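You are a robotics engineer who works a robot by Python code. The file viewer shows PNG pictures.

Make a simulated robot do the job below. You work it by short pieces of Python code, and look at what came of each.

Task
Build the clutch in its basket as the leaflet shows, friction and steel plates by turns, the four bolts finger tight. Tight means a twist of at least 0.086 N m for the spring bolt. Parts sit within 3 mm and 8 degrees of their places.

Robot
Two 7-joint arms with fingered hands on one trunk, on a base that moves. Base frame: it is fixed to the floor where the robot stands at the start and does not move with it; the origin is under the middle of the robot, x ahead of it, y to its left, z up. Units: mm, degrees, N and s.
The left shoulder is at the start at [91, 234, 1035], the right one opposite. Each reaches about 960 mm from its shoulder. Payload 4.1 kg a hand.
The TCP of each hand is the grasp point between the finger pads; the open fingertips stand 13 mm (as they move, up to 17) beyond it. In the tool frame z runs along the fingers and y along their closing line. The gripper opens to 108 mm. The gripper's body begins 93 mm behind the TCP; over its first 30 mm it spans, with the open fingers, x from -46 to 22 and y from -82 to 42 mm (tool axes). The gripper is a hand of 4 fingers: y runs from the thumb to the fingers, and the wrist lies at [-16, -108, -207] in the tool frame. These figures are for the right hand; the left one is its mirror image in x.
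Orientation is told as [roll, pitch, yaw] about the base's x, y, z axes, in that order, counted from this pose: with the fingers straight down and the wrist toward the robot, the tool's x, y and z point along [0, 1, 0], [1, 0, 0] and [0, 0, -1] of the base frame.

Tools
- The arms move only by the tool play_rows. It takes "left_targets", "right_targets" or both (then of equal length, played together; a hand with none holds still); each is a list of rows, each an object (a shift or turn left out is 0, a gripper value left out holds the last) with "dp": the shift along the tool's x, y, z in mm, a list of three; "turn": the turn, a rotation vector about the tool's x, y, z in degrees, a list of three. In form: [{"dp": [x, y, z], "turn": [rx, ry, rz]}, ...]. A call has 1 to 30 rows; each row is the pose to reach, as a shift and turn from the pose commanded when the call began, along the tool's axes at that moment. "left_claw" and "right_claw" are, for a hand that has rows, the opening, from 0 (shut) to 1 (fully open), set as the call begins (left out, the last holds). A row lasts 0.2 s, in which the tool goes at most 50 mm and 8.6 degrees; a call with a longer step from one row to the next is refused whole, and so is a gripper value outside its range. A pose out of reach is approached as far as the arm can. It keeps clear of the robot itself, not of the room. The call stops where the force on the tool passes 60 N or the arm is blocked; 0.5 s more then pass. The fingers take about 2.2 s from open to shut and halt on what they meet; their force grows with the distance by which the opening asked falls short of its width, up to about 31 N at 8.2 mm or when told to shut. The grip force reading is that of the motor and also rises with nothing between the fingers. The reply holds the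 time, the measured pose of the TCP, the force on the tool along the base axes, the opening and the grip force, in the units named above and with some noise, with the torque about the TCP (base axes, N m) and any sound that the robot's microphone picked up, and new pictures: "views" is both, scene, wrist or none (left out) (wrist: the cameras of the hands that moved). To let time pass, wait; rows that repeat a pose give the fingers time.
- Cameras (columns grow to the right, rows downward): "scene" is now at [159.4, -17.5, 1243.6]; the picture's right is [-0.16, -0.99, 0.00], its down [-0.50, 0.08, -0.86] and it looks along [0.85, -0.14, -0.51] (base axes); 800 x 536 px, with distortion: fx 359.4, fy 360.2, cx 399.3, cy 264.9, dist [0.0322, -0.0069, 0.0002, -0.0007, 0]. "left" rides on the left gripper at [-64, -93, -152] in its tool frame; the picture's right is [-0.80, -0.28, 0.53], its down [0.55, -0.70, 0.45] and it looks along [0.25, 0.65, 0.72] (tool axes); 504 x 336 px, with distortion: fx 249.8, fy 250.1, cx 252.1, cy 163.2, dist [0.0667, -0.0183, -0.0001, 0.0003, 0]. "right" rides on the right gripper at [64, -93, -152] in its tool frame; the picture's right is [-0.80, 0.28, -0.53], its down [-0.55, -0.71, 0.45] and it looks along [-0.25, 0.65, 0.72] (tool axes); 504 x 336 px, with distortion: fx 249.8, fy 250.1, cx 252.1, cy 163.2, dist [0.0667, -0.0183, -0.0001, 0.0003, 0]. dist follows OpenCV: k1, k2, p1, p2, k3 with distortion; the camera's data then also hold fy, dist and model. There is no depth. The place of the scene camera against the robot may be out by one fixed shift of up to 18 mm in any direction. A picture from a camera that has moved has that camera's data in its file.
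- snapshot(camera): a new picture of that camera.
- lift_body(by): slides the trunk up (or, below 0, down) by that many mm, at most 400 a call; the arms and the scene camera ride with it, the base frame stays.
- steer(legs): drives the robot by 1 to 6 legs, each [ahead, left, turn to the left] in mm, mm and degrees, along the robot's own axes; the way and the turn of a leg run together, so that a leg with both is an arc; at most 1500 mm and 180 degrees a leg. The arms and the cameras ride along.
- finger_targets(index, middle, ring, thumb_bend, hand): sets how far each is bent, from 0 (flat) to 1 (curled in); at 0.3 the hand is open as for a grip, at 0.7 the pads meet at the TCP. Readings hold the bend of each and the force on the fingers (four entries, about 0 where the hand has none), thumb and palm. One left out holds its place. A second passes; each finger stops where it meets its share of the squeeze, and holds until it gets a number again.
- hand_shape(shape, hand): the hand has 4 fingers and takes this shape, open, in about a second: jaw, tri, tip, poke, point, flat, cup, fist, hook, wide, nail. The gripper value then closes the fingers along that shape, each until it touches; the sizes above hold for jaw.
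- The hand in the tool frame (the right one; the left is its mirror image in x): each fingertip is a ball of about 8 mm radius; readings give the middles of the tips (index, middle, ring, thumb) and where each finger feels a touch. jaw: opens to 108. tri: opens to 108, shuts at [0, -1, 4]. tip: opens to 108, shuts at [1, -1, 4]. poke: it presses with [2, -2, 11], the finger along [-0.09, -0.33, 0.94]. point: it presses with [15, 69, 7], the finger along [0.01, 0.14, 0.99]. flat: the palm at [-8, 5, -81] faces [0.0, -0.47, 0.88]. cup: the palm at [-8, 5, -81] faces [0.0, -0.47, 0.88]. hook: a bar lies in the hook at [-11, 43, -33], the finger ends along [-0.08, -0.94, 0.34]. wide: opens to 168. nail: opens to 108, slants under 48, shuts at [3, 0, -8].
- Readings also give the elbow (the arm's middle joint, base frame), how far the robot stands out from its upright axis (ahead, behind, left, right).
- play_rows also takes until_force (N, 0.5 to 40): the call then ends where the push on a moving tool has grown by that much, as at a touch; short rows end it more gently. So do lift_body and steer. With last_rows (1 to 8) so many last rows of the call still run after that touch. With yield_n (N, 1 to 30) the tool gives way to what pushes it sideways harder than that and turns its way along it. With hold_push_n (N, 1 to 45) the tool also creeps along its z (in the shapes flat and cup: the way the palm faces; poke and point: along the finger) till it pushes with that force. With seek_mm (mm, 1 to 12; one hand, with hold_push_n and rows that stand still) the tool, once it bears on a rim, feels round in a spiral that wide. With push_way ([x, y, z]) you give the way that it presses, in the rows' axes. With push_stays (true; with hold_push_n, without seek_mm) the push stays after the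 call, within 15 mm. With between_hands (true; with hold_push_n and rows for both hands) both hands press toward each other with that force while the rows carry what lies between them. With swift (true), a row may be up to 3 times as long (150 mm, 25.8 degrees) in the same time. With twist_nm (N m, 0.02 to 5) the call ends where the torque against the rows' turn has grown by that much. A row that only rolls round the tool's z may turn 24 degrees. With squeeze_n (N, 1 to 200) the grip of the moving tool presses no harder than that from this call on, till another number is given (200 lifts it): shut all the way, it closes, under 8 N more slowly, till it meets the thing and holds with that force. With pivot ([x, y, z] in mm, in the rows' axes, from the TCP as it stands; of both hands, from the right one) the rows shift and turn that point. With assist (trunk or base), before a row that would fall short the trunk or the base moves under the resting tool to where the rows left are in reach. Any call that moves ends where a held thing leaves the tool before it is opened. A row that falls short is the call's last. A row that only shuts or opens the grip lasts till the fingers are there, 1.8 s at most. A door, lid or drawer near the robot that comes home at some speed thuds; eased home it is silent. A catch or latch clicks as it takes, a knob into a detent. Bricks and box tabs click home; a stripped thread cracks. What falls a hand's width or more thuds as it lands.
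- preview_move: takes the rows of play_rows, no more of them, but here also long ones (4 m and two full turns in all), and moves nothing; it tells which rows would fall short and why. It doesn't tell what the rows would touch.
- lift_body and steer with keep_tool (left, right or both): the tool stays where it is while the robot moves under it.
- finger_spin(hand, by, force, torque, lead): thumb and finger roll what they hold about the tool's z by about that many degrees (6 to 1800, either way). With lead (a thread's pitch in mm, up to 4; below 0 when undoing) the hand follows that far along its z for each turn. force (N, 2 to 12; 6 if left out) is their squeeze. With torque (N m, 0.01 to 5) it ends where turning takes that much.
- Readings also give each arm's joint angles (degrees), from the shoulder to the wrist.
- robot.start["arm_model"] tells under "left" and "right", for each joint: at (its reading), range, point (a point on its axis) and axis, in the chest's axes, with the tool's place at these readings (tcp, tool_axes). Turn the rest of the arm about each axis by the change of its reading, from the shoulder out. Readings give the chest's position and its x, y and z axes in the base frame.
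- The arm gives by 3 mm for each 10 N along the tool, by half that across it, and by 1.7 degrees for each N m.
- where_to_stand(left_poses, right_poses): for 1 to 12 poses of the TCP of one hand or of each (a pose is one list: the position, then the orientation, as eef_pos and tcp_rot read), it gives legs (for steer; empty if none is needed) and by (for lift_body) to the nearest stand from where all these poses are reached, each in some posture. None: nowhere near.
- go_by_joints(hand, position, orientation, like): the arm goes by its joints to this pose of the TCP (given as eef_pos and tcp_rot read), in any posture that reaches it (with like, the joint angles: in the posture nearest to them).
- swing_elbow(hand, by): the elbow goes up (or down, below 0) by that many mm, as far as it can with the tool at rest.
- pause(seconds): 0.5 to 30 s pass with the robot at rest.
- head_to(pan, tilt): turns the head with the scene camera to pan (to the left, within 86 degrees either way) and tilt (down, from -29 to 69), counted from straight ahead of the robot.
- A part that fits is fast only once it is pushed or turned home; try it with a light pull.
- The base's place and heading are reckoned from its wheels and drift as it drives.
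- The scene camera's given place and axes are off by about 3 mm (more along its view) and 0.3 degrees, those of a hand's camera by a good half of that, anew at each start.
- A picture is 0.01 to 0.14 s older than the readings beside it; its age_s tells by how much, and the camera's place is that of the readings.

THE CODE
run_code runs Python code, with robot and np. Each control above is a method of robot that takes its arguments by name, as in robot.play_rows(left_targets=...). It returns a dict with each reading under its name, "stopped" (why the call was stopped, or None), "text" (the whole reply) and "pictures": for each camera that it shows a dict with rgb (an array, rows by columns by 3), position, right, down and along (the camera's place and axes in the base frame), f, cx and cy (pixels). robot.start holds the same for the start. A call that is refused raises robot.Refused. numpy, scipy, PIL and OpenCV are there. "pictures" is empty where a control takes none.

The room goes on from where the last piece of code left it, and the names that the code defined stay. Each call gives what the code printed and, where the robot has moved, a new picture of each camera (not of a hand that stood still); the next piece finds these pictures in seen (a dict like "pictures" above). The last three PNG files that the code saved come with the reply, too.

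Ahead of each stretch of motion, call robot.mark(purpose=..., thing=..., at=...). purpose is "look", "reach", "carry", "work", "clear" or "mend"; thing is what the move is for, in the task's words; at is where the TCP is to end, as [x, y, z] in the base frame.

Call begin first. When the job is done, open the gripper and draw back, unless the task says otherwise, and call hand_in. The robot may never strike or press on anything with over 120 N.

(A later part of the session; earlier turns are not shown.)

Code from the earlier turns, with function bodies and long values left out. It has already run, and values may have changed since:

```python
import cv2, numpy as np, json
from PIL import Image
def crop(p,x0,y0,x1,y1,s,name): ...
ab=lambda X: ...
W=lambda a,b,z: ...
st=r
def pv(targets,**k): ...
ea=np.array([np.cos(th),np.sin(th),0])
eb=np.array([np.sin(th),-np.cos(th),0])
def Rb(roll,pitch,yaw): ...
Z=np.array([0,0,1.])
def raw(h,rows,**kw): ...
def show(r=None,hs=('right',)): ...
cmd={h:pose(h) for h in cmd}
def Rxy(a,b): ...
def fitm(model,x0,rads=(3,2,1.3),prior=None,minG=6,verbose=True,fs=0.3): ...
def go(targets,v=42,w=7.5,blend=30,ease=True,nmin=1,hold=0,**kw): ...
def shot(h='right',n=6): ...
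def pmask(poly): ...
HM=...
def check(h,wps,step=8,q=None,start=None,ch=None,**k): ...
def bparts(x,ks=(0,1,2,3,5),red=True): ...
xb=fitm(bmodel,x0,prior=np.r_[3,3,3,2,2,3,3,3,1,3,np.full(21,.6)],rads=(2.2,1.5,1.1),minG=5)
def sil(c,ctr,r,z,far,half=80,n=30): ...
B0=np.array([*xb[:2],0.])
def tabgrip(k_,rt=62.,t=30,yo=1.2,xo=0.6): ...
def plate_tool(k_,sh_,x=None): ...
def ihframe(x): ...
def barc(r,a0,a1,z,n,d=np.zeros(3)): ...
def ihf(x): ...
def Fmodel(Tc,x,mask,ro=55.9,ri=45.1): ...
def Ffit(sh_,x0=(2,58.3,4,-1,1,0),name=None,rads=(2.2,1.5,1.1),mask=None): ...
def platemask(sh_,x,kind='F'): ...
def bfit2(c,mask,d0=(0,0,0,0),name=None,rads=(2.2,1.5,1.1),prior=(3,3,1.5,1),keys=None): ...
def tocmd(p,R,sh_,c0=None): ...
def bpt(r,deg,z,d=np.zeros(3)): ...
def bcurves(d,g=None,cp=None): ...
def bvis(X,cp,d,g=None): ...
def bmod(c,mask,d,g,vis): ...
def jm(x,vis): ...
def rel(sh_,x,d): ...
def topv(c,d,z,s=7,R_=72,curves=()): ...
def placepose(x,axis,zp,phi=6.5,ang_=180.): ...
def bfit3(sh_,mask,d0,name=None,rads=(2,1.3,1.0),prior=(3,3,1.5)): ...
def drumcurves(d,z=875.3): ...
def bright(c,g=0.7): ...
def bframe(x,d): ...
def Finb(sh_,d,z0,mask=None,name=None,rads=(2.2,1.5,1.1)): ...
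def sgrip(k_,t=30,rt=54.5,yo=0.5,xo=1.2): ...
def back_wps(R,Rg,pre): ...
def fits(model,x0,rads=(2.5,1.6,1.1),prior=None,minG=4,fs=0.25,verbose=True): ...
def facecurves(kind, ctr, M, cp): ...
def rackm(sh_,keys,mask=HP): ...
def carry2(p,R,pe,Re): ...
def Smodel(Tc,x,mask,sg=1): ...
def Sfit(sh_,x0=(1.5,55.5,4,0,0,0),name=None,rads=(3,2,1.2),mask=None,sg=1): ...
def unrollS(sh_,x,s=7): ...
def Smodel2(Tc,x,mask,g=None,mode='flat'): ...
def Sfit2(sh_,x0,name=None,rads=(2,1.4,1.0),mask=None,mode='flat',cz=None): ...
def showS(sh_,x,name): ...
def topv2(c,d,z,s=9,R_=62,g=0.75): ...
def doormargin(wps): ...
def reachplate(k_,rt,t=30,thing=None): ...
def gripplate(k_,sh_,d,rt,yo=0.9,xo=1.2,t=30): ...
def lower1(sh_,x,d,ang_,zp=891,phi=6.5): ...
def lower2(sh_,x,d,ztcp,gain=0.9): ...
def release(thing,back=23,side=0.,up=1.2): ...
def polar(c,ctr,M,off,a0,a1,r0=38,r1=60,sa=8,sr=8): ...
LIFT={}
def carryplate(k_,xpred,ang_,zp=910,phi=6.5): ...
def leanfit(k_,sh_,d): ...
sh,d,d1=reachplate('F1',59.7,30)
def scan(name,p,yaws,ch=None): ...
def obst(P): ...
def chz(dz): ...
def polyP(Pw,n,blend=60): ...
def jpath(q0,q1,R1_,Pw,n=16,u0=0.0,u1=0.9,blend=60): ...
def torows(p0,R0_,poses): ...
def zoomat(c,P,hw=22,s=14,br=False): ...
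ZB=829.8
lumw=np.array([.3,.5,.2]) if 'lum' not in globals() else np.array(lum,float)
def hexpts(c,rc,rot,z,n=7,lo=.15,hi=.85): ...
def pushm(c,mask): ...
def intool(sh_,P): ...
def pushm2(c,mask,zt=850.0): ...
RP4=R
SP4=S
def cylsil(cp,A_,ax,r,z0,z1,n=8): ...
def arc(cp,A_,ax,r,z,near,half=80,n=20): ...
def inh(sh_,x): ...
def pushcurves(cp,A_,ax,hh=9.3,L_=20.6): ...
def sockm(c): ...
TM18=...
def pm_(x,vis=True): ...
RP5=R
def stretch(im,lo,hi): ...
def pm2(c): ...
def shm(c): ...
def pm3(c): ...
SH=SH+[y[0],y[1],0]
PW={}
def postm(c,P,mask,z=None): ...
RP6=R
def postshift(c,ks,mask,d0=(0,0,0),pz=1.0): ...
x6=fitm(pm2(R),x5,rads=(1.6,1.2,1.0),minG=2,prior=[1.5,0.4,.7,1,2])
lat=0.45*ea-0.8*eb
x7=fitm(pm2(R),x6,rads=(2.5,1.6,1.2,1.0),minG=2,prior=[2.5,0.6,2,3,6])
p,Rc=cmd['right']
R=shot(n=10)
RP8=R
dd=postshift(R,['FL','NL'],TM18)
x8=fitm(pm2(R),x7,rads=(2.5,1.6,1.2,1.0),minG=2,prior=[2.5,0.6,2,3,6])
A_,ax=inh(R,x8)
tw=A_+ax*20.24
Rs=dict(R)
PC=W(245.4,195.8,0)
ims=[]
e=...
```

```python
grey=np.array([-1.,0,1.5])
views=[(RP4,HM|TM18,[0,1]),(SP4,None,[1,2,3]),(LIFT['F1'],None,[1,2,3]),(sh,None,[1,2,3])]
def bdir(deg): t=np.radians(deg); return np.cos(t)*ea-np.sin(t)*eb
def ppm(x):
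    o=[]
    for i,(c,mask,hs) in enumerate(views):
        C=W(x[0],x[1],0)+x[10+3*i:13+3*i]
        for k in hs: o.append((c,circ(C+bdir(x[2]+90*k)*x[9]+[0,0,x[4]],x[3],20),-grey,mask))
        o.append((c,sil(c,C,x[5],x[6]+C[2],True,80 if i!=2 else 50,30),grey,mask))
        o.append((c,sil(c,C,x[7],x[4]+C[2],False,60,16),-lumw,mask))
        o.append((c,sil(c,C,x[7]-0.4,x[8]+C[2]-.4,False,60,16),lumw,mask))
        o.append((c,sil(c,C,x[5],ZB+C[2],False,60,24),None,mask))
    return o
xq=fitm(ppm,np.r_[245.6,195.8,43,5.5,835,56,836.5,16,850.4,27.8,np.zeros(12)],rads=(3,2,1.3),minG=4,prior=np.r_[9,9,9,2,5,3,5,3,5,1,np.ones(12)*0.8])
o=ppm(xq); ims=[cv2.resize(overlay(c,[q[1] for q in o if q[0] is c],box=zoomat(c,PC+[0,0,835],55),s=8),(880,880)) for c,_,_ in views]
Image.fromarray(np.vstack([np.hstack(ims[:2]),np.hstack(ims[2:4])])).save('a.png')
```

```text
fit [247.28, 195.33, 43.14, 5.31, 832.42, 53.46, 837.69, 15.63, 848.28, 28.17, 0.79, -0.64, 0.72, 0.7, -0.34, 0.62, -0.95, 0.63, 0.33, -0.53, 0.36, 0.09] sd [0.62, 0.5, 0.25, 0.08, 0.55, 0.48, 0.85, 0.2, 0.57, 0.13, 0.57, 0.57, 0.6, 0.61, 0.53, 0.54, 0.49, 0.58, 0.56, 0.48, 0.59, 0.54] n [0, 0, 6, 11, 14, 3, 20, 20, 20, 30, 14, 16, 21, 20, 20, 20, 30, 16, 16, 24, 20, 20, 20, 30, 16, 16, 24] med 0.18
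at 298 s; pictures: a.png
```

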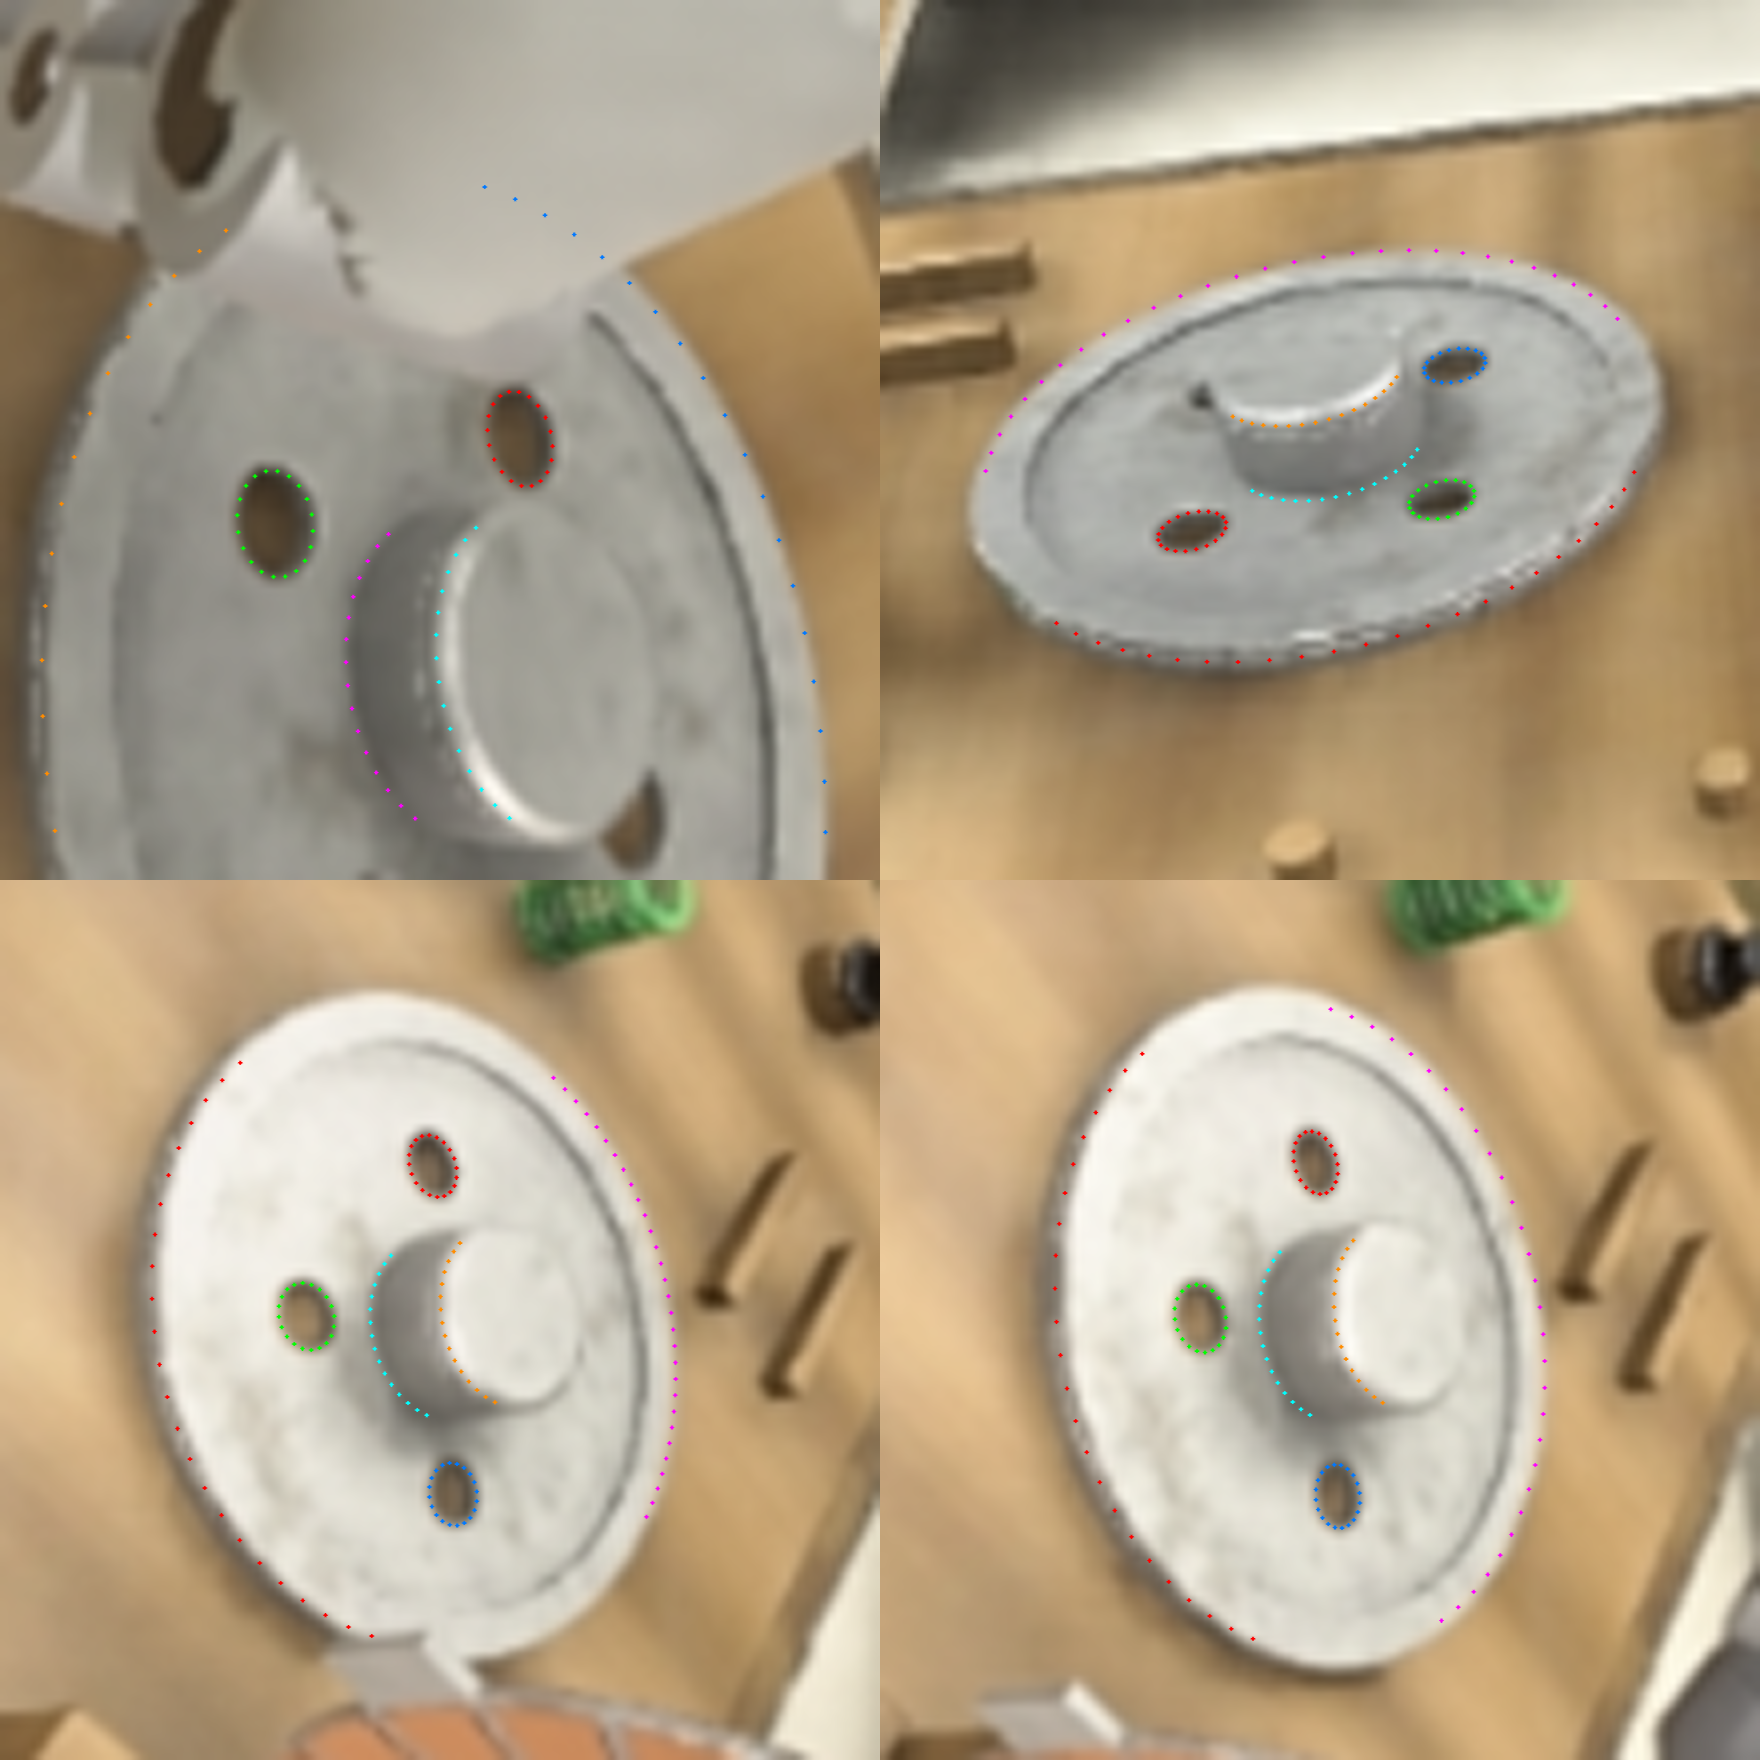

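```python
p,Rc=cmd['right']
go({'right':[(p-[0,0,1.2],Rc)]},v=1.2,ease=False,blend=0,until_force=2.5); show()
robot.mark(purpose='clear',thing='pusher',at=[float(v) for v in W(600,401.5,940)])
p,Rc=cmd['right']
go({'right':[(p+[0,0,1.5],Rc)]},v=2,ease=False,hold=1,right_claw=0.24); print(st['right_finger forces'],st['right_contact_force'])
go({'right':[(p+[0,0,25],Rc),(W(607,403,942),Rb(0,0,-1))]},v=12,blend=8); show()
R=shot(n=12); RP9=R
Rs=dict(R); Rs['rgb']=stretch(R['rgb'],10,200)
Image.fromarray(crop(Rs,175,190,275,290,10)).save('a.png')
```

```text
t 298.9 stopped stopped in row 2 (right hand): the force on the tool changed by as much as was asked; the commanded pose now lies on the row's line, as far along as the tool got base [296.1, -261.2, 52.0] chest z 924.5
  right [1195.8, 8.4, 891.8] [1.5, -2.4, 23.1] ab [606.9 405.4 891.8] F [0.8, -1.7, 1.2] Fm None M [0.02, -0.04, -0.02] w 12.5 10.1 ff [8.3, 0.1, 0.0, 0.0, 9.0, 0.1]
    tips [[1.5, 13.9, 4.0], [-8.8, -2.6, -63.2], [-27.5, -5.0, -70.8], [0.4, -13.4, 2.6]] touch [[2.1, 8.8, 4.4], None, None, [1.7, -7.9, 2.7]] q [87.0, 74.1, -69.9, 52.7, -101.5, 68.1, -151.1] el [ 209.6  596.8 1030.9]
  ["right joints allow a turn about the tool's z of: [70.0, -10.0]", "stopped in row 2 (right hand): the force on the tool changed by as much as was asked; the commanded pose now lies on the row's line, as far along as the tool got"]
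[0.0, 0.0, 0.0, 0.0, 0.0, 0.0] [0.8, 0.1, 0.0]
t 302.2 stopped None base [296.1, -261.2, 52.0] chest z 924.5
  right [1193.7, 11.8, 941.0] [0.2, -0.2, 22.6] ab [606.3 401.4 941. ] F [0.3, 0.2, -0.4] Fm None M [0.0, -0.02, 0.04] w 25.1 0.1 ff [0.0, 0.0, 0.0, 0.0, 0.0, 0.0]
    tips [[0.0, 21.2, 4.5], [-8.9, -4.4, -50.9], [-26.4, -8.0, -59.8], [-0.9, -21.6, 3.3]] touch None q [93.2, 70.6, -70.0, 44.6, -102.1, 75.0, -156.3] el [ 214.4  571.3 1056.8]
  ["right joints allow a turn about the tool's z of: [60.0, -10.0]"]
at 302 s; pictures: scene, right, a.png
```

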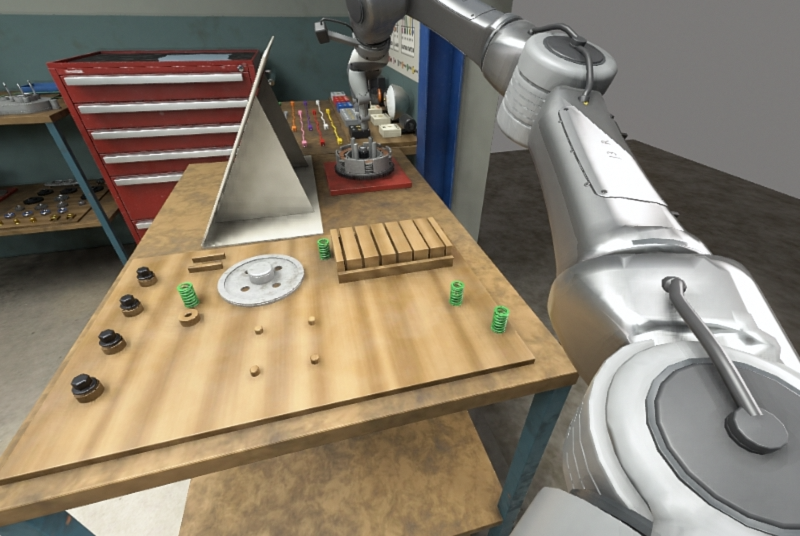

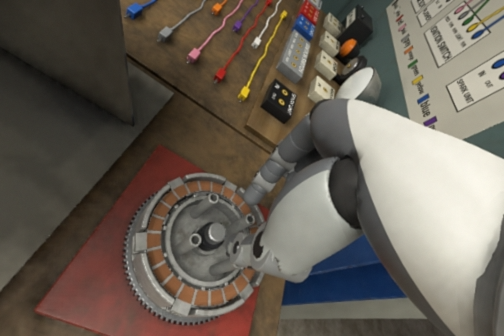

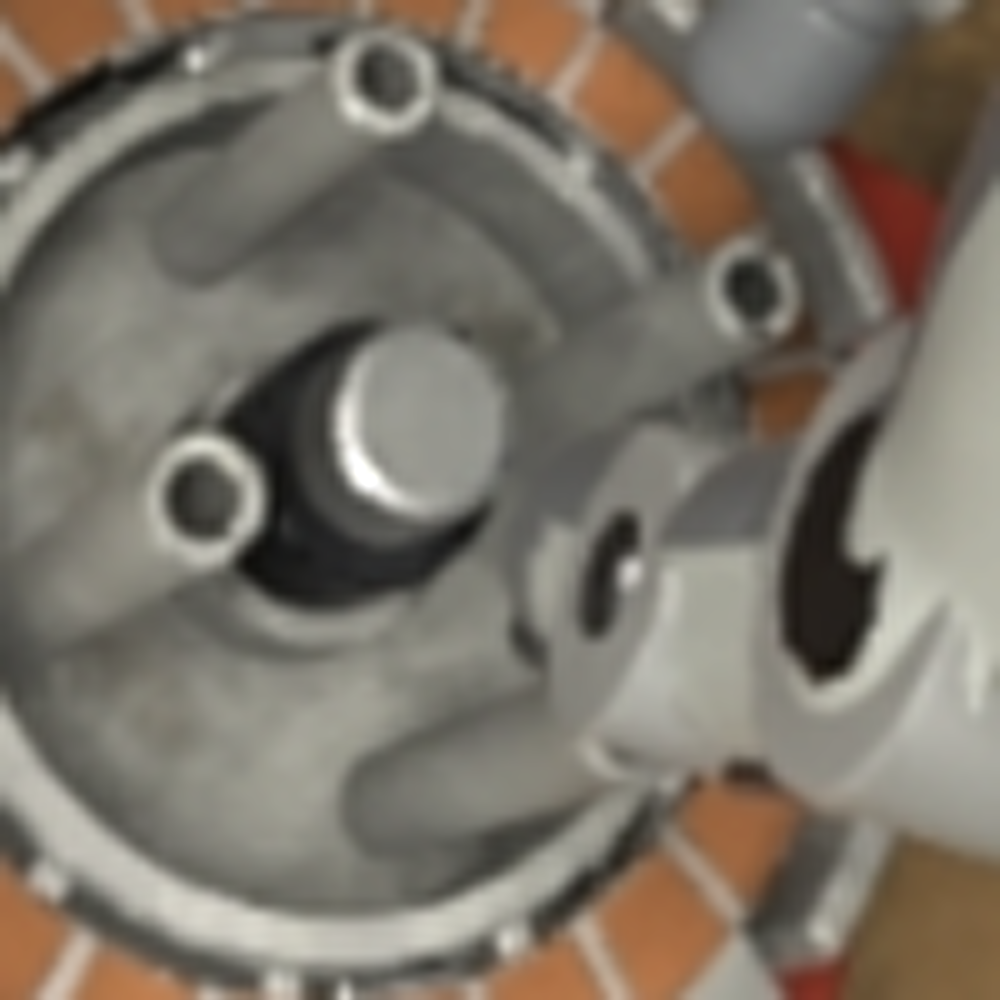

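```python
print(xb, ab(B0))
```

```text
[1194.4   12.3  883.7   57.6   61.4  835.2   87.    86.     0.4  883.6
    0.3   -0.3   -0.1    0.2   -0.     0.7    0.4    0.5   -0.2    0.3
    0.7    0.4   -0.2   -0.2   -0.4   -0.1   -0.4   -0.2   -0.9   -0.2
   -0.4] [607.2 401.3   0. ]
at 302 s; pictures: none, as the robot has not moved
```

```python
TM25=pmask([(224,246),(229,236),(240,232),(252,234),(262,222),(275,190),(330,150),(504,150),(504,336),(300,290),(240,270),(224,256)])
IDX=pmask([(238,196),(262,160),(300,115),(330,100),(330,160),(280,190),(258,210),(244,210)])
IDX18=pmask([(226,222),(232,203),(240,195),(262,160),(300,115),(330,100),(330,160),(280,190),(258,215),(254,226)])
V=[(RP5,TM18|IDX18,[0,1,3]),(RP6,TM18|IDX18,[0,1]),(RP8,TM18|IDX18,[0,1]),(RP9,TM25|IDX,[0,1,3])]
Bp=bparts(xb,(0,1,2,3,5),True)
def jm(x):
    o=[]
    for i,(c,mask,ks) in enumerate(V):
        d=x[8+3*i:11+3*i]
        for k in ks:
            P=B0+d+x[0]*ea+x[1]*eb+x[2]*bdir(x[3]+90*k)+[0,0,x[4]]
            o+=[(c,circ(P,3.0,20),-lumw,mask),(c,circ(P-[0,0,.2],4.82,20),lumw,mask)]
        o+=[(c,b+d,None,HM|mask) for b in Bp]
    c=RP9; d=x[17:20]; P=B0+d+x[5]*ea+x[6]*eb
    o.append((c,circ(P+[0,0,x[7]],8.35,30),np.array([0,0,1.]),TM25))
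    return o
xj=fitm(jm,np.r_[0,0,27.9,45.8,906,0,0,891,np.zeros(12)],rads=(2.5,1.6,1.1),minG=4,prior=np.r_[2,2,1,3,3,.4,.4,5,np.ones(12)*2])
o=jm(xj); overlay(RP9,[q[1] for q in o if q[0] is RP9],box=(110,160,300,336),s=6,name='a.png');
```

```text
fit [-0.49, 0.27, 27.85, 45.59, 906.25, 0.11, -0.11, 891.18, -0.01, 0.17, -0.46, -0.03, -0.42, 0.17, -0.26, 0.18, -1.58, 0.09, 0.5, 0.38] sd [0.43, 0.29, 0.14, 0.12, 0.72, 0.34, 0.26, 0.8, 0.13, 0.08, 0.28, 0.13, 0.09, 0.27, 0.11, 0.08, 0.25, 0.13, 0.08, 0.32] n [20, 20, 20, 20, 4, 2, 10, 10, 10, 10, 10, 10, 8, 5, 0, 0, 11, 2, 20, 20, 20, 20, 10, 10, 10, 10, 10, 10, 4, 1, 0, 0, 10, 3, 20, 20, 20, 19, 10, 10, 10, 10, 9, 10, 0, 0, 0, 0, 11, 4, 20, 20, 20, 20, 20, 20, 10, 10, 10, 10, 10, 10, 5, 5, 0, 0, 11, 4, 30] med 0.19
at 302 s; pictures: a.png
```

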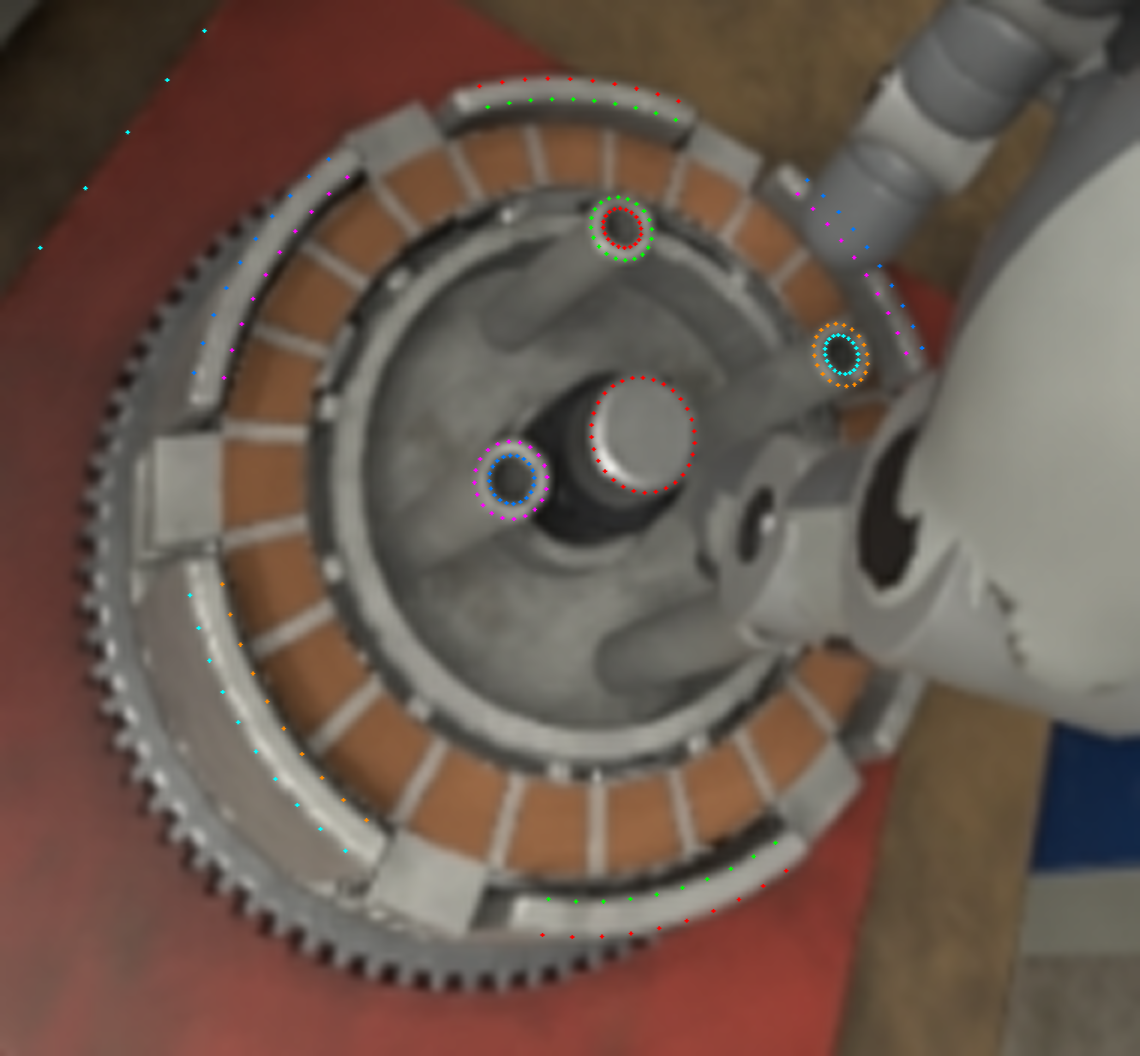

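```python
HC=B0+xj[0]*ea+xj[1]*eb
PW={k:HC+27.85*bdir(45.6+90*i)+[0,0,906.25] for i,k in enumerate(['FL','NL','NR','FR'])}
KN=W(246.9,195.4,849.3); Rk=Rb(0,0,-3.5)
pre=KN+[0,0,30]-Rk@np.array([0,-1.5,0])
wps=[(W(480,402,955),Rb(0,0,-1)),(W(320,385,958),Rb(0,0,-2)),(W(249,225,925),Rk),(pre,Rk)]
qe=check('right',wps+[(pre-[0,0,33],Rk)],step=5); pv({'right':wps},v=38,blend=35);
```

```text
0 [595.2 402.9 943.2] [  93.1   72.3  -70.1   48.2 -101.8   76.  -154.8] 0 el [ 209.2  580.  1057.3] {}
5 [536.5 402.4 949.2] [  93.2   80.3  -70.    65.9 -101.6   79.6 -144.9] 0 el [ 184.7  627.3 1064.4] {}
10 [477.7 401.1 954.5] [  94.    86.4  -69.5   80.  -100.9   83.2 -136.9] 0 el [ 161.1  660.6 1070.9] {}
15 [418.9 395.5 956.1] [  95.2   90.9  -68.6   92.2  -99.9   86.9 -129. ] 0 el [ 141.2  683.3 1076. ] {}
20 [360.2 389.3 957.2] [  96.9   94.2  -67.4  102.9  -98.2   90.9 -121.3] 0 el [ 124.8  698.9 1080.8] {}
25 [310.6 363.2 953.5] [  99.    92.8  -66.3  110.9  -96.9   95.5 -111.9] 0 el [ 129.   691.3 1086.6] {}
30 [286.8 310.3 942.6] [ 101.    84.8  -67.   113.2  -97.7   99.1 -102. ] 0 el [ 159.4  648.3 1093.7] {}
35 [263.3 257.2 931.6] [105.2  76.4 -71.2 113.8 -97.6 100.6 -92.5] 0 el [ 181.6  596.7 1108.3] {}
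40 [248.7 210.5 902.3] [107.3  68.7 -76.7 113.6 -98.6  98.9 -84.2] 0 el [ 196.8  546.8 1115.7] {}
45 [248.4 195.5 846.3] [ 103.3   65.2  -79.5  115.8 -103.3   96.   -78.5] 0 el [ 211.5  526.5 1094.8] {}
worst {'leaf': 57, 'rack': 70, 'door': 53, 'post': 122, 'bench': 55} err 0.0 dq 4.0 end q [ 103.3   65.2  -79.5  115.8 -103.3   96.   -78.5] el [ 211.5  526.5 1094.8]
16 every row is in reach
right fingertips at the last pose, as now bent (base frame): [[802.0, 64.0, 873.0], [782.0, 47.0, 929.0], [784.0, 29.0, 938.0], [763.0, 49.0, 875.0]]
at 302 s; pictures: scene
```

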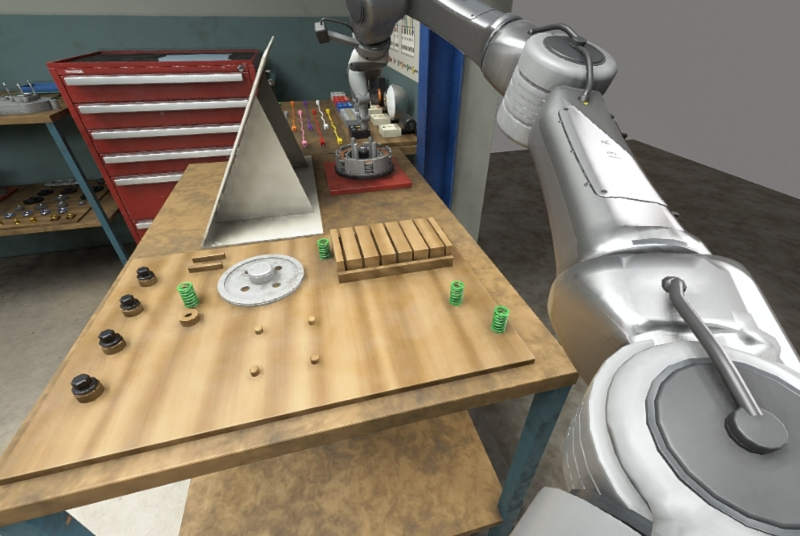

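```python
robot.mark(purpose='reach',thing='pressure plate',at=[float(v) for v in KN-[0,0,3]])
pre=KN+[0,0,21]-Rk@np.array([0,-1.5,0]); wps[-1]=(pre,Rk)
go({'right':wps},v=36,blend=35,right_claw=0.41); show()
R=shot(n=10); RK1=R
TM42=pmask([(219,256),(225,246),(236,242),(250,243),(262,228),(275,190),(330,150),(504,150),(504,336),(300,295),(240,282),(219,266)])
IDX42=pmask([(240,188),(262,155),(300,112),(330,98),(330,160),(280,190),(260,200),(246,202)])
def ppw(c,mask,hs=(0,1,2,3),dz=0.):
    def m(x):
        C=W(x[0],x[1],x[3]); o=[(c,circ(C+bdir(x[2]+90*k)*28+[0,0,832.9],5.35,20),-grey,mask) for k in hs]
        o.append((c,sil(c,C,15.5,832.9+x[3],False,60,16),-lumw,mask)); o.append((c,sil(c,C,15.2,848.3+x[3],False,70,16),lumw,mask))
        o.append((c,sil(c,C,x[4],836.2+x[3],True,85,30),grey,mask))
        return o
    return m
xk=fitm(ppw(R,TM42|IDX42),[247,195.4,43.1,0,54.5],rads=(3,2,1.3),minG=4,prior=[5,5,3,1,2])
overlay(R,[q[1] for q in ppw(R,None)(xk)],box=(150,150,310,315),s=7,name='a.png'); print(ab(R['tp']),ab(cmd['right'][0]),intool(R,W(xk[0],xk[1],843+xk[3])))
```

```text
t 306.5 stopped None base [296.1, -261.2, 52.0] chest z 923.2
  right [781.9, 58.9, 871.3] [-0.1, 0.2, 20.4] ab [249.3 190.9 871.3] F [-0.4, 0.5, 0.3] Fm None M [0.01, 0.0, -0.01] w 41.1 0.1 ff [0.0, 0.0, 0.0, 0.0, 0.0, 0.0]
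    tips [[-0.2, 30.6, 5.7], [-8.9, -4.4, -50.9], [-26.4, -8.0, -59.8], [-2.3, -30.0, 3.0]] touch None q [99.8, 64.7, -71.1, 113.7, -103.5, 101.7, -81.8] el [ 215.7  525.2 1082. ]
  ["right joints allow a turn about the tool's z of: [290.0, -70.0]"]
fit [246.49, 196.78, 42.79, 1.15, 55.83] sd [0.35, 0.28, 0.33, 0.78, 0.32] n [20, 20, 0, 12, 13, 11, 11] med 0.21
[249.5 191.5 870.7] [248.4 195.5 870.3] [-5.4 -2.6 26.5]
at 307 s; pictures: scene, right, a.png
```

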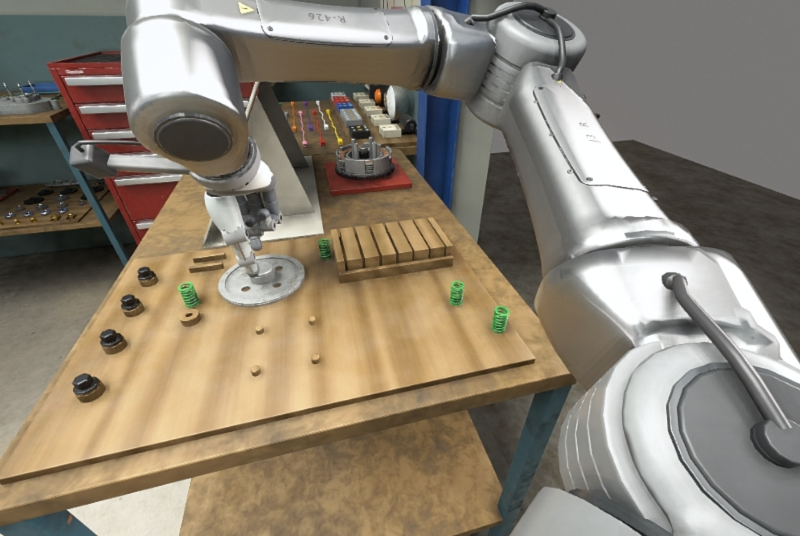

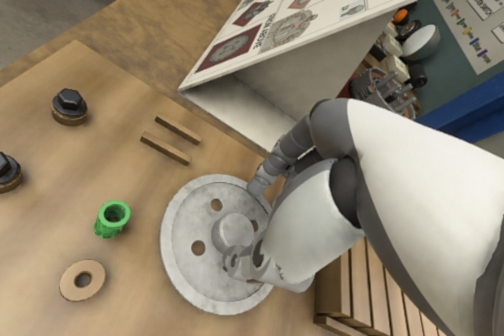

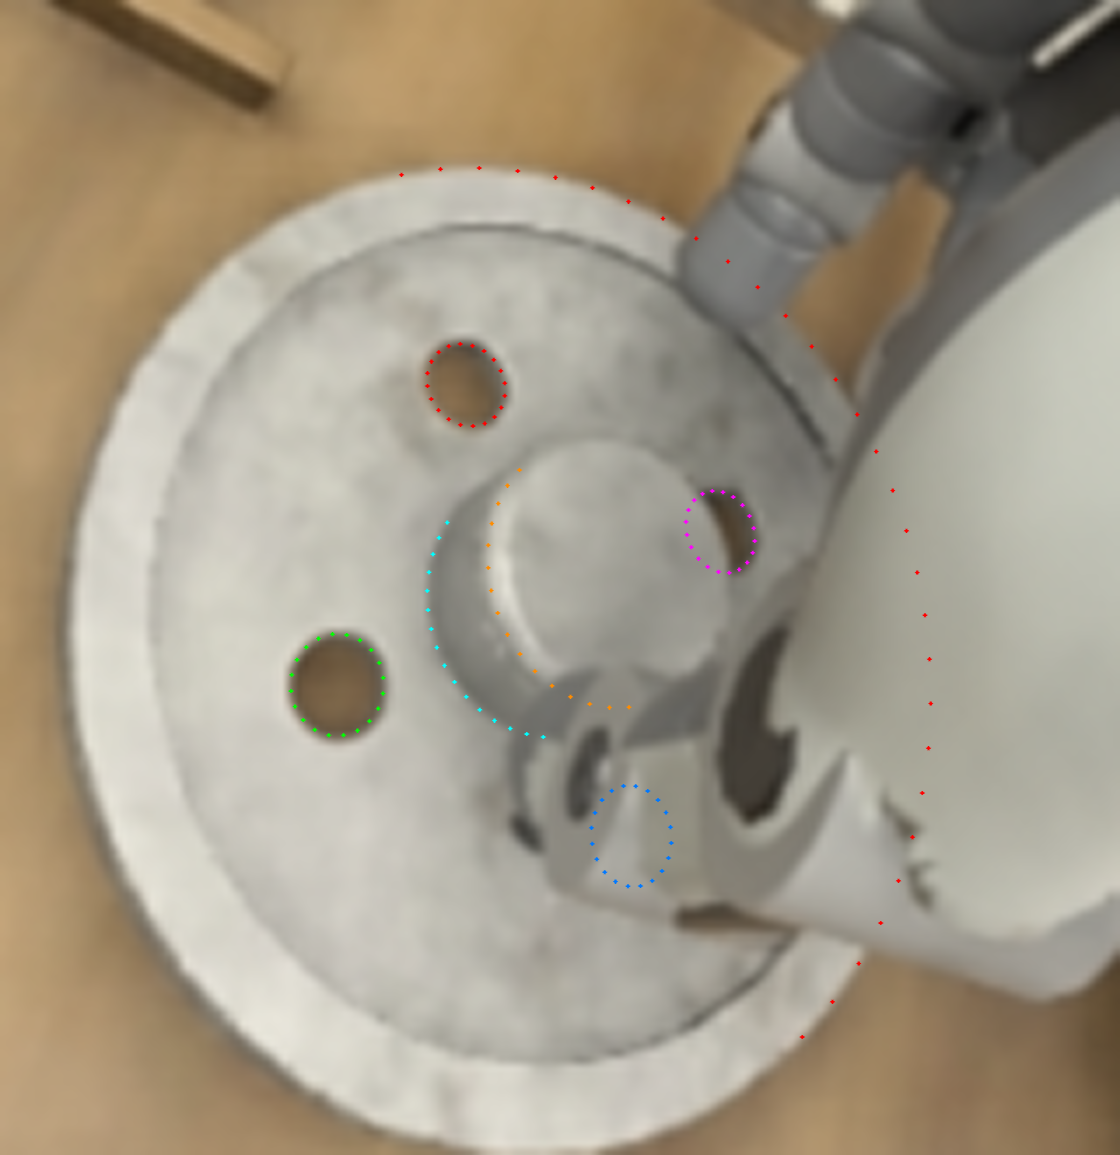

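```python
Kc=W(xk[0],xk[1],843+0.6); Rt=Rb(0,0,-3.8)
pg=Kc-Rt@np.array([-0.3,0,3.7]); pg,Rg=tocmd(pg,Rt,R); pg=pg+0.2*eb*0
print(ab(pg)-ab(cmd['right'][0]))
go({'right':[(pg+[0,0,15],Rg),(pg,Rg)]},v=5.5,ease=False,blend=3,until_force=3); show()
R=shot(n=10); RK2=R
xk2=fitm(ppw(R,TM42|IDX42,(0,1)),xk,rads=(3,2,1.3),minG=4,prior=[5,5,3,1,.5])
overlay(R,[q[1] for q in ppw(R,None)(xk2)],box=(150,135,310,315),s=6,name='a.png'); print(ab(R['tp']),intool(R,W(xk2[0],xk2[1],843+xk2[3])))
```

```text
[ -3.    5.  -23.4]
t 307.9 stopped None base [296.1, -261.2, 52.0] chest z 923.2
  right [781.7, 51.9, 847.2] [0.0, 0.1, 20.4] ab [246.3 197.2 847.2] F [0.4, 0.2, 2.0] Fm None M [0.05, -0.07, 0.0] w 41.0 0.1 ff [1.4, 0.0, 0.1, 0.1, 0.0, 0.0]
    tips [[-0.2, 30.6, 5.7], [-8.9, -4.4, -50.9], [-26.4, -8.0, -59.8], [-2.3, -30.0, 3.0]] touch [[4.9, 32.1, 13.2], None, None, None] q [97.7, 65.0, -71.8, 116.4, -105.3, 100.6, -79.5] el [ 220.4  528.4 1068.4]
  ["right joints allow a turn about the tool's z of: [290.0, -70.0]"]
fit [246.08, 196.45, 42.88, 1.29, 55.69] sd [0.37, 0.24, 0.38, 0.69, 0.3] n [20, 20, 14, 16, 8] med 0.2
[245.6 196.9 846.2] [0.4 0.4 1.9]
at 308 s; pictures: scene, right, a.png
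```

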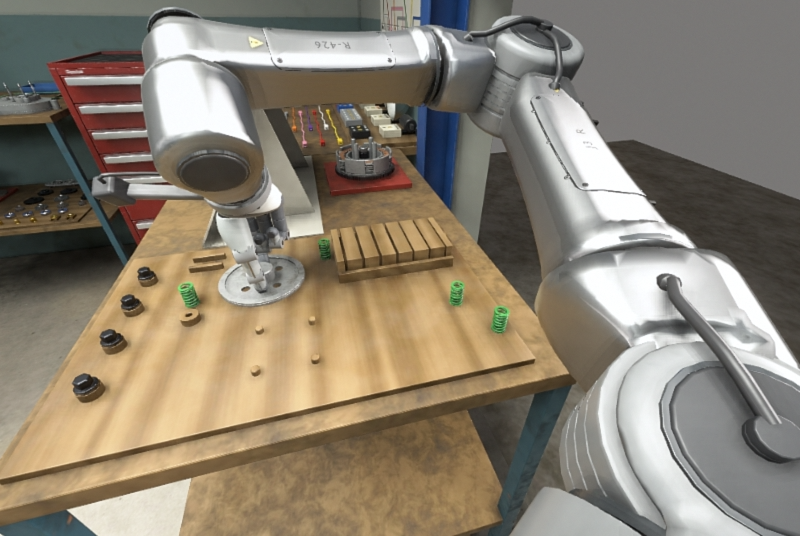

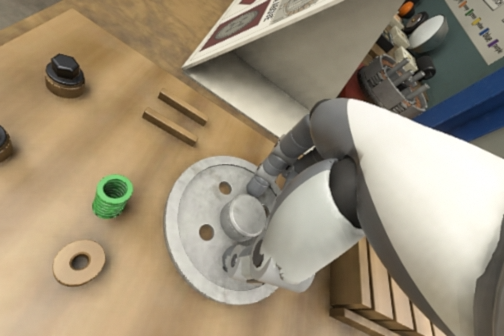

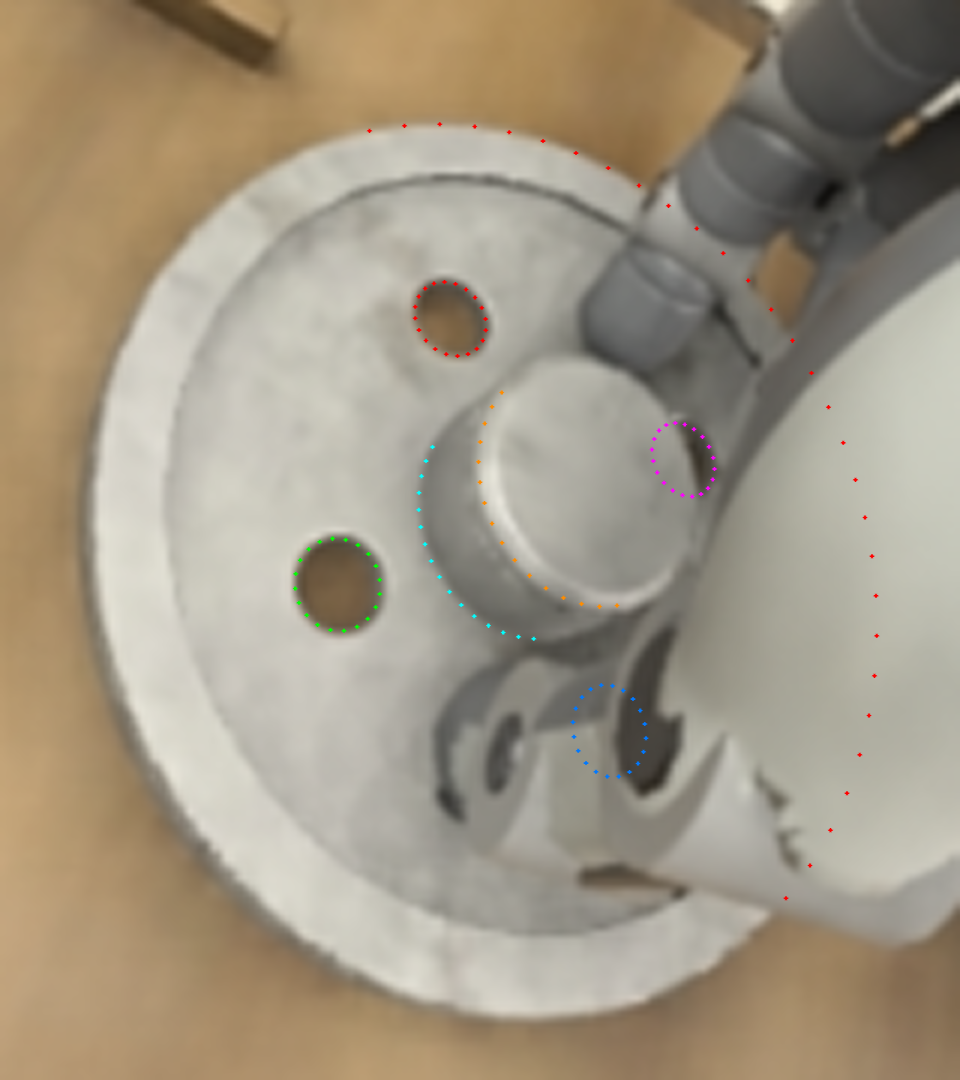

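```python
raw('right',[{'dp':[0.3,0.3,-1.8]}])
raw('right',[{'dp':[0,0,0]}],right_claw=0.0,squeeze_n=12); show()
R=shot(n=12); RK3=R
TM31=pmask([(222,250),(227,240),(238,235),(250,236),(260,224),(275,190),(330,150),(504,150),(504,336),(300,295),(240,276),(222,260)])
IDX31=pmask([(238,192),(262,155),(300,112),(330,98),(330,160),(280,190),(262,206),(244,204)])
MK=TM31|IDX31
Image.fromarray(crop(R,150,140,310,315,6)).save('a.png')
```

```text
t 309.8 stopped None base [296.1, -261.2, 52.0] chest z 923.2
  right [780.9, 52.4, 847.9] [-0.1, 0.2, 20.4] ab [245.7 196.4 847.9] F [0.7, -1.5, 0.3] Fm [0.23, -0.27, 0.05] M [-0.02, -0.04, -0.01] w 25.9 11.8 ff [11.5, 0.0, 0.0, 0.0, 11.3, 0.0]
    tips [[1.1, 20.5, 3.4], [-9.4, -4.5, -57.1], [-27.6, -8.0, -66.4], [-1.2, -21.7, 2.8]] touch [[2.2, 16.0, 4.2], None, None, [0.1, -14.9, 2.4]] q [97.8, 64.9, -71.7, 116.2, -105.1, 100.8, -79.6] el [ 219.3  528.  1068.7]
  ["right joints allow a turn about the tool's z of: [290.0, -70.0]"]
at 310 s; pictures: scene, right, a.png
```

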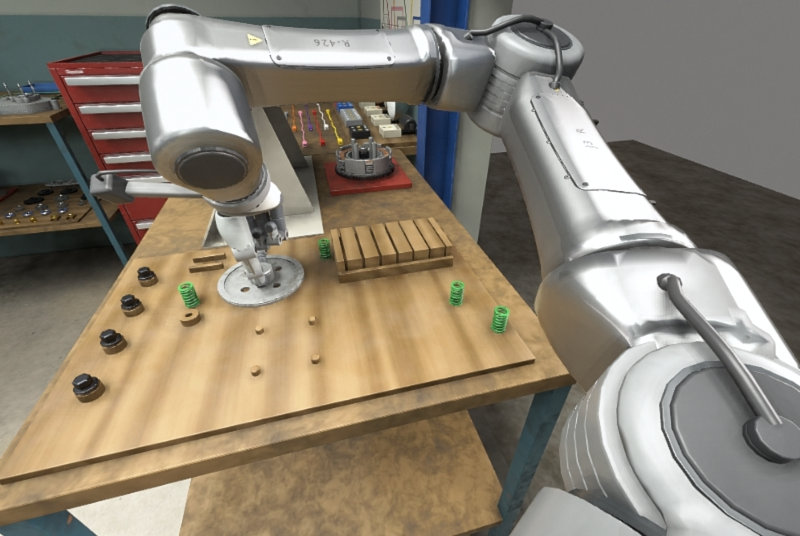

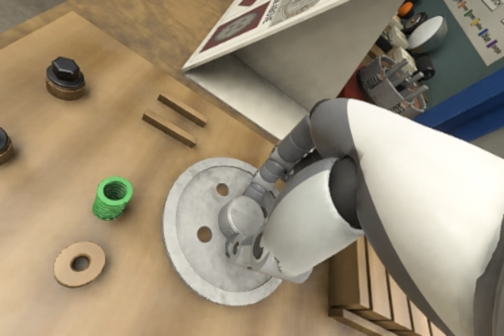

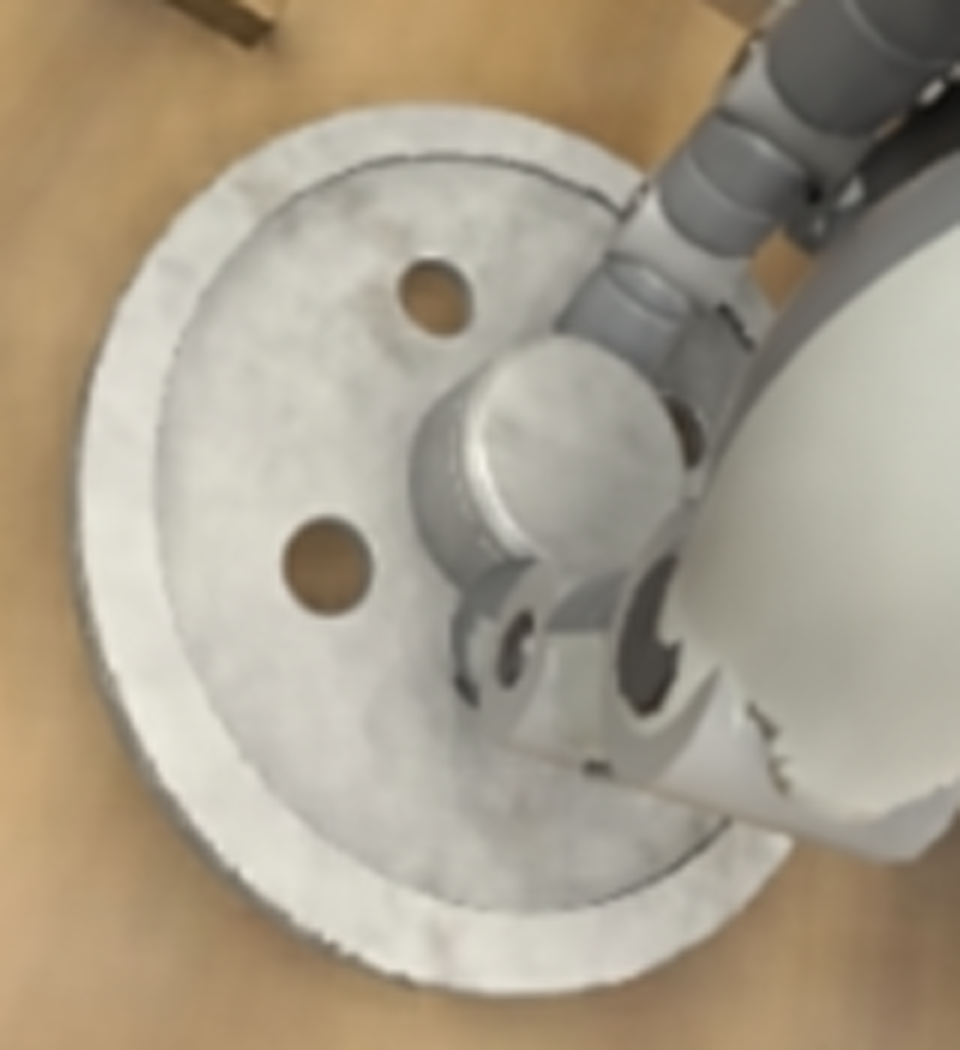

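```python
def ppframe(c,x):
    M=c['tR']@Rxy(x[3],x[4]); C=c['tp']+c['tR']@np.array(x[:3]); up=-M[:,2]
    def dirn(deg): t=np.radians(deg+x[5]); return np.cos(t)*M[:,1]+np.sin(t)*M[:,0]
    return C,up,dirn
def cring(C,dirn,r,a0,a1,n): return np.array([C+r*dirn(t) for t in np.linspace(a0,a1,n)])
def ppin(c,mask,g,outer=grey,hole=-grey):
    def m(x,g_=None):
        ro,zr,rin,rh,zk,rk=g if g_ is None else g_
        C,up,dirn=ppframe(c,x); o=[]
        for k in (0,1): o.append((c,cring(C+27.85*dirn(90*k),dirn,rh,0,345,24),hole,mask))
        o.append((c,cring(C+up*zr,dirn,ro,-35,25,16),outer,mask))
        o.append((c,cring(C+up*zr,dirn,ro-.2,35,160,30),lumw,mask))
        o.append((c,cring(C+up*zr,dirn,rin,30,160,30),-lumw,mask))
        o.append((c,cring(C+up*zr,dirn,rin,-35,15,12),-lumw,mask))
        o.append((c,cring(C,dirn,rk,20,105,14),-lumw,mask)); o.append((c,cring(C+up*zk,dirn,rk-.3,25,100,14),lumw,mask))
        return o
    return m
up_t=R['tR'].T@Z; rx0=np.degrees(np.arcsin(up_t[1])); ry0=-np.degrees(np.arcsin(up_t[0])); print(rx0,ry0)
g0=[55.7,3,47,5.5,15.4,15.4]
mm=ppin(R,MK,g0)
y=fitm(lambda y:mm([y[0],y[1],y[2],rx0,ry0,y[3]],y[4:]),np.r_[1.1,0.6,14.8,46.5,g0],rads=(3.5,2.2,1.4,1.1),minG=2.5,prior=[1,.7,.7,3,2,2,3,1,2,1])
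GP=y[4:]; XK0=np.array([y[0],y[1],y[2],rx0,ry0,y[3]])
overlay(R,[q[1] for q in ppin(R,MK,GP)(XK0)],box=(150,140,310,315),s=6,name='a.png')
C,up,dirn=ppframe(R,XK0); print(ab(C),up,np.degrees(np.arctan2(-dirn(0)@eb,dirn(0)@ea)))
p,Rc=cmd['right']; Rpl=Rb(0,0,-1)
wpsK=[(p+[0,0,45],Rc),(W(255,270,945),Rc),(W(335,392,965),Rb(0,0,-2.5)),(W(480,402,962),Rpl),(W(600,401.3,950),Rpl),(W(606.5,401.5,936),Rpl)]
check('right',wpsK,step=10);
```

```text
-0.11286848070457736 0.07392048813494817
fit [0.73, -0.06, 14.31, 47.61, 56.03, 2.72, 48.18, 5.63, 15.04, 15.52] sd [0.17, 0.26, 0.53, 0.27, 0.17, 0.29, 0.15, 0.08, 0.4, 0.18] n [24, 24, 16, 30, 30, 12, 14, 14] med 0.1
[246.3 196.5 833.8] [0. 0. 1.] 43.86038167040955
0 [245.7 200.2 860.7] [  99.6   65.3  -72.3  115.5 -103.8  100.7  -80.5] 0 el [ 213.9  528.5 1079.8] {}
10 [259.8 273.7 943.1] [109.8  79.4 -75.8 114.3 -95.4  98.9 -93.7] 0 el [ 164.1  610.6 1121.2] {'door': 46}
20 [322.7 372.7 961.8] [ 106.9   93.8  -76.2  108.2  -95.9   92.6 -114.3] 0 el [ 117.5  691.9 1098.6] {'door': 46}
30 [435.  398.9 962.9] [ 102.5   90.1  -78.5   88.   -97.9   83.7 -131.2] 0 el [ 138.2  673.8 1089.9] {}
40 [553.6 401.6 954.6] [  98.8   78.1  -79.4   59.9  -97.2   76.1 -147.7] 0 el [ 185.6  608.3 1078.8] {}
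45 [606.5 401.5 936. ] [  96.3   70.6  -79.1   43.9  -95.9   72.1 -156.4] 0 el [ 209.   564.6 1064.6] {}
worst {'leaf': 51, 'rack': 78, 'door': 44, 'post': 123, 'bench': 68} err 0.0 dq 3.9 end q [  96.3   70.6  -79.1   43.9  -95.9   72.1 -156.4] el [ 209.   564.6 1064.6]
at 310 s; pictures: a.png
```

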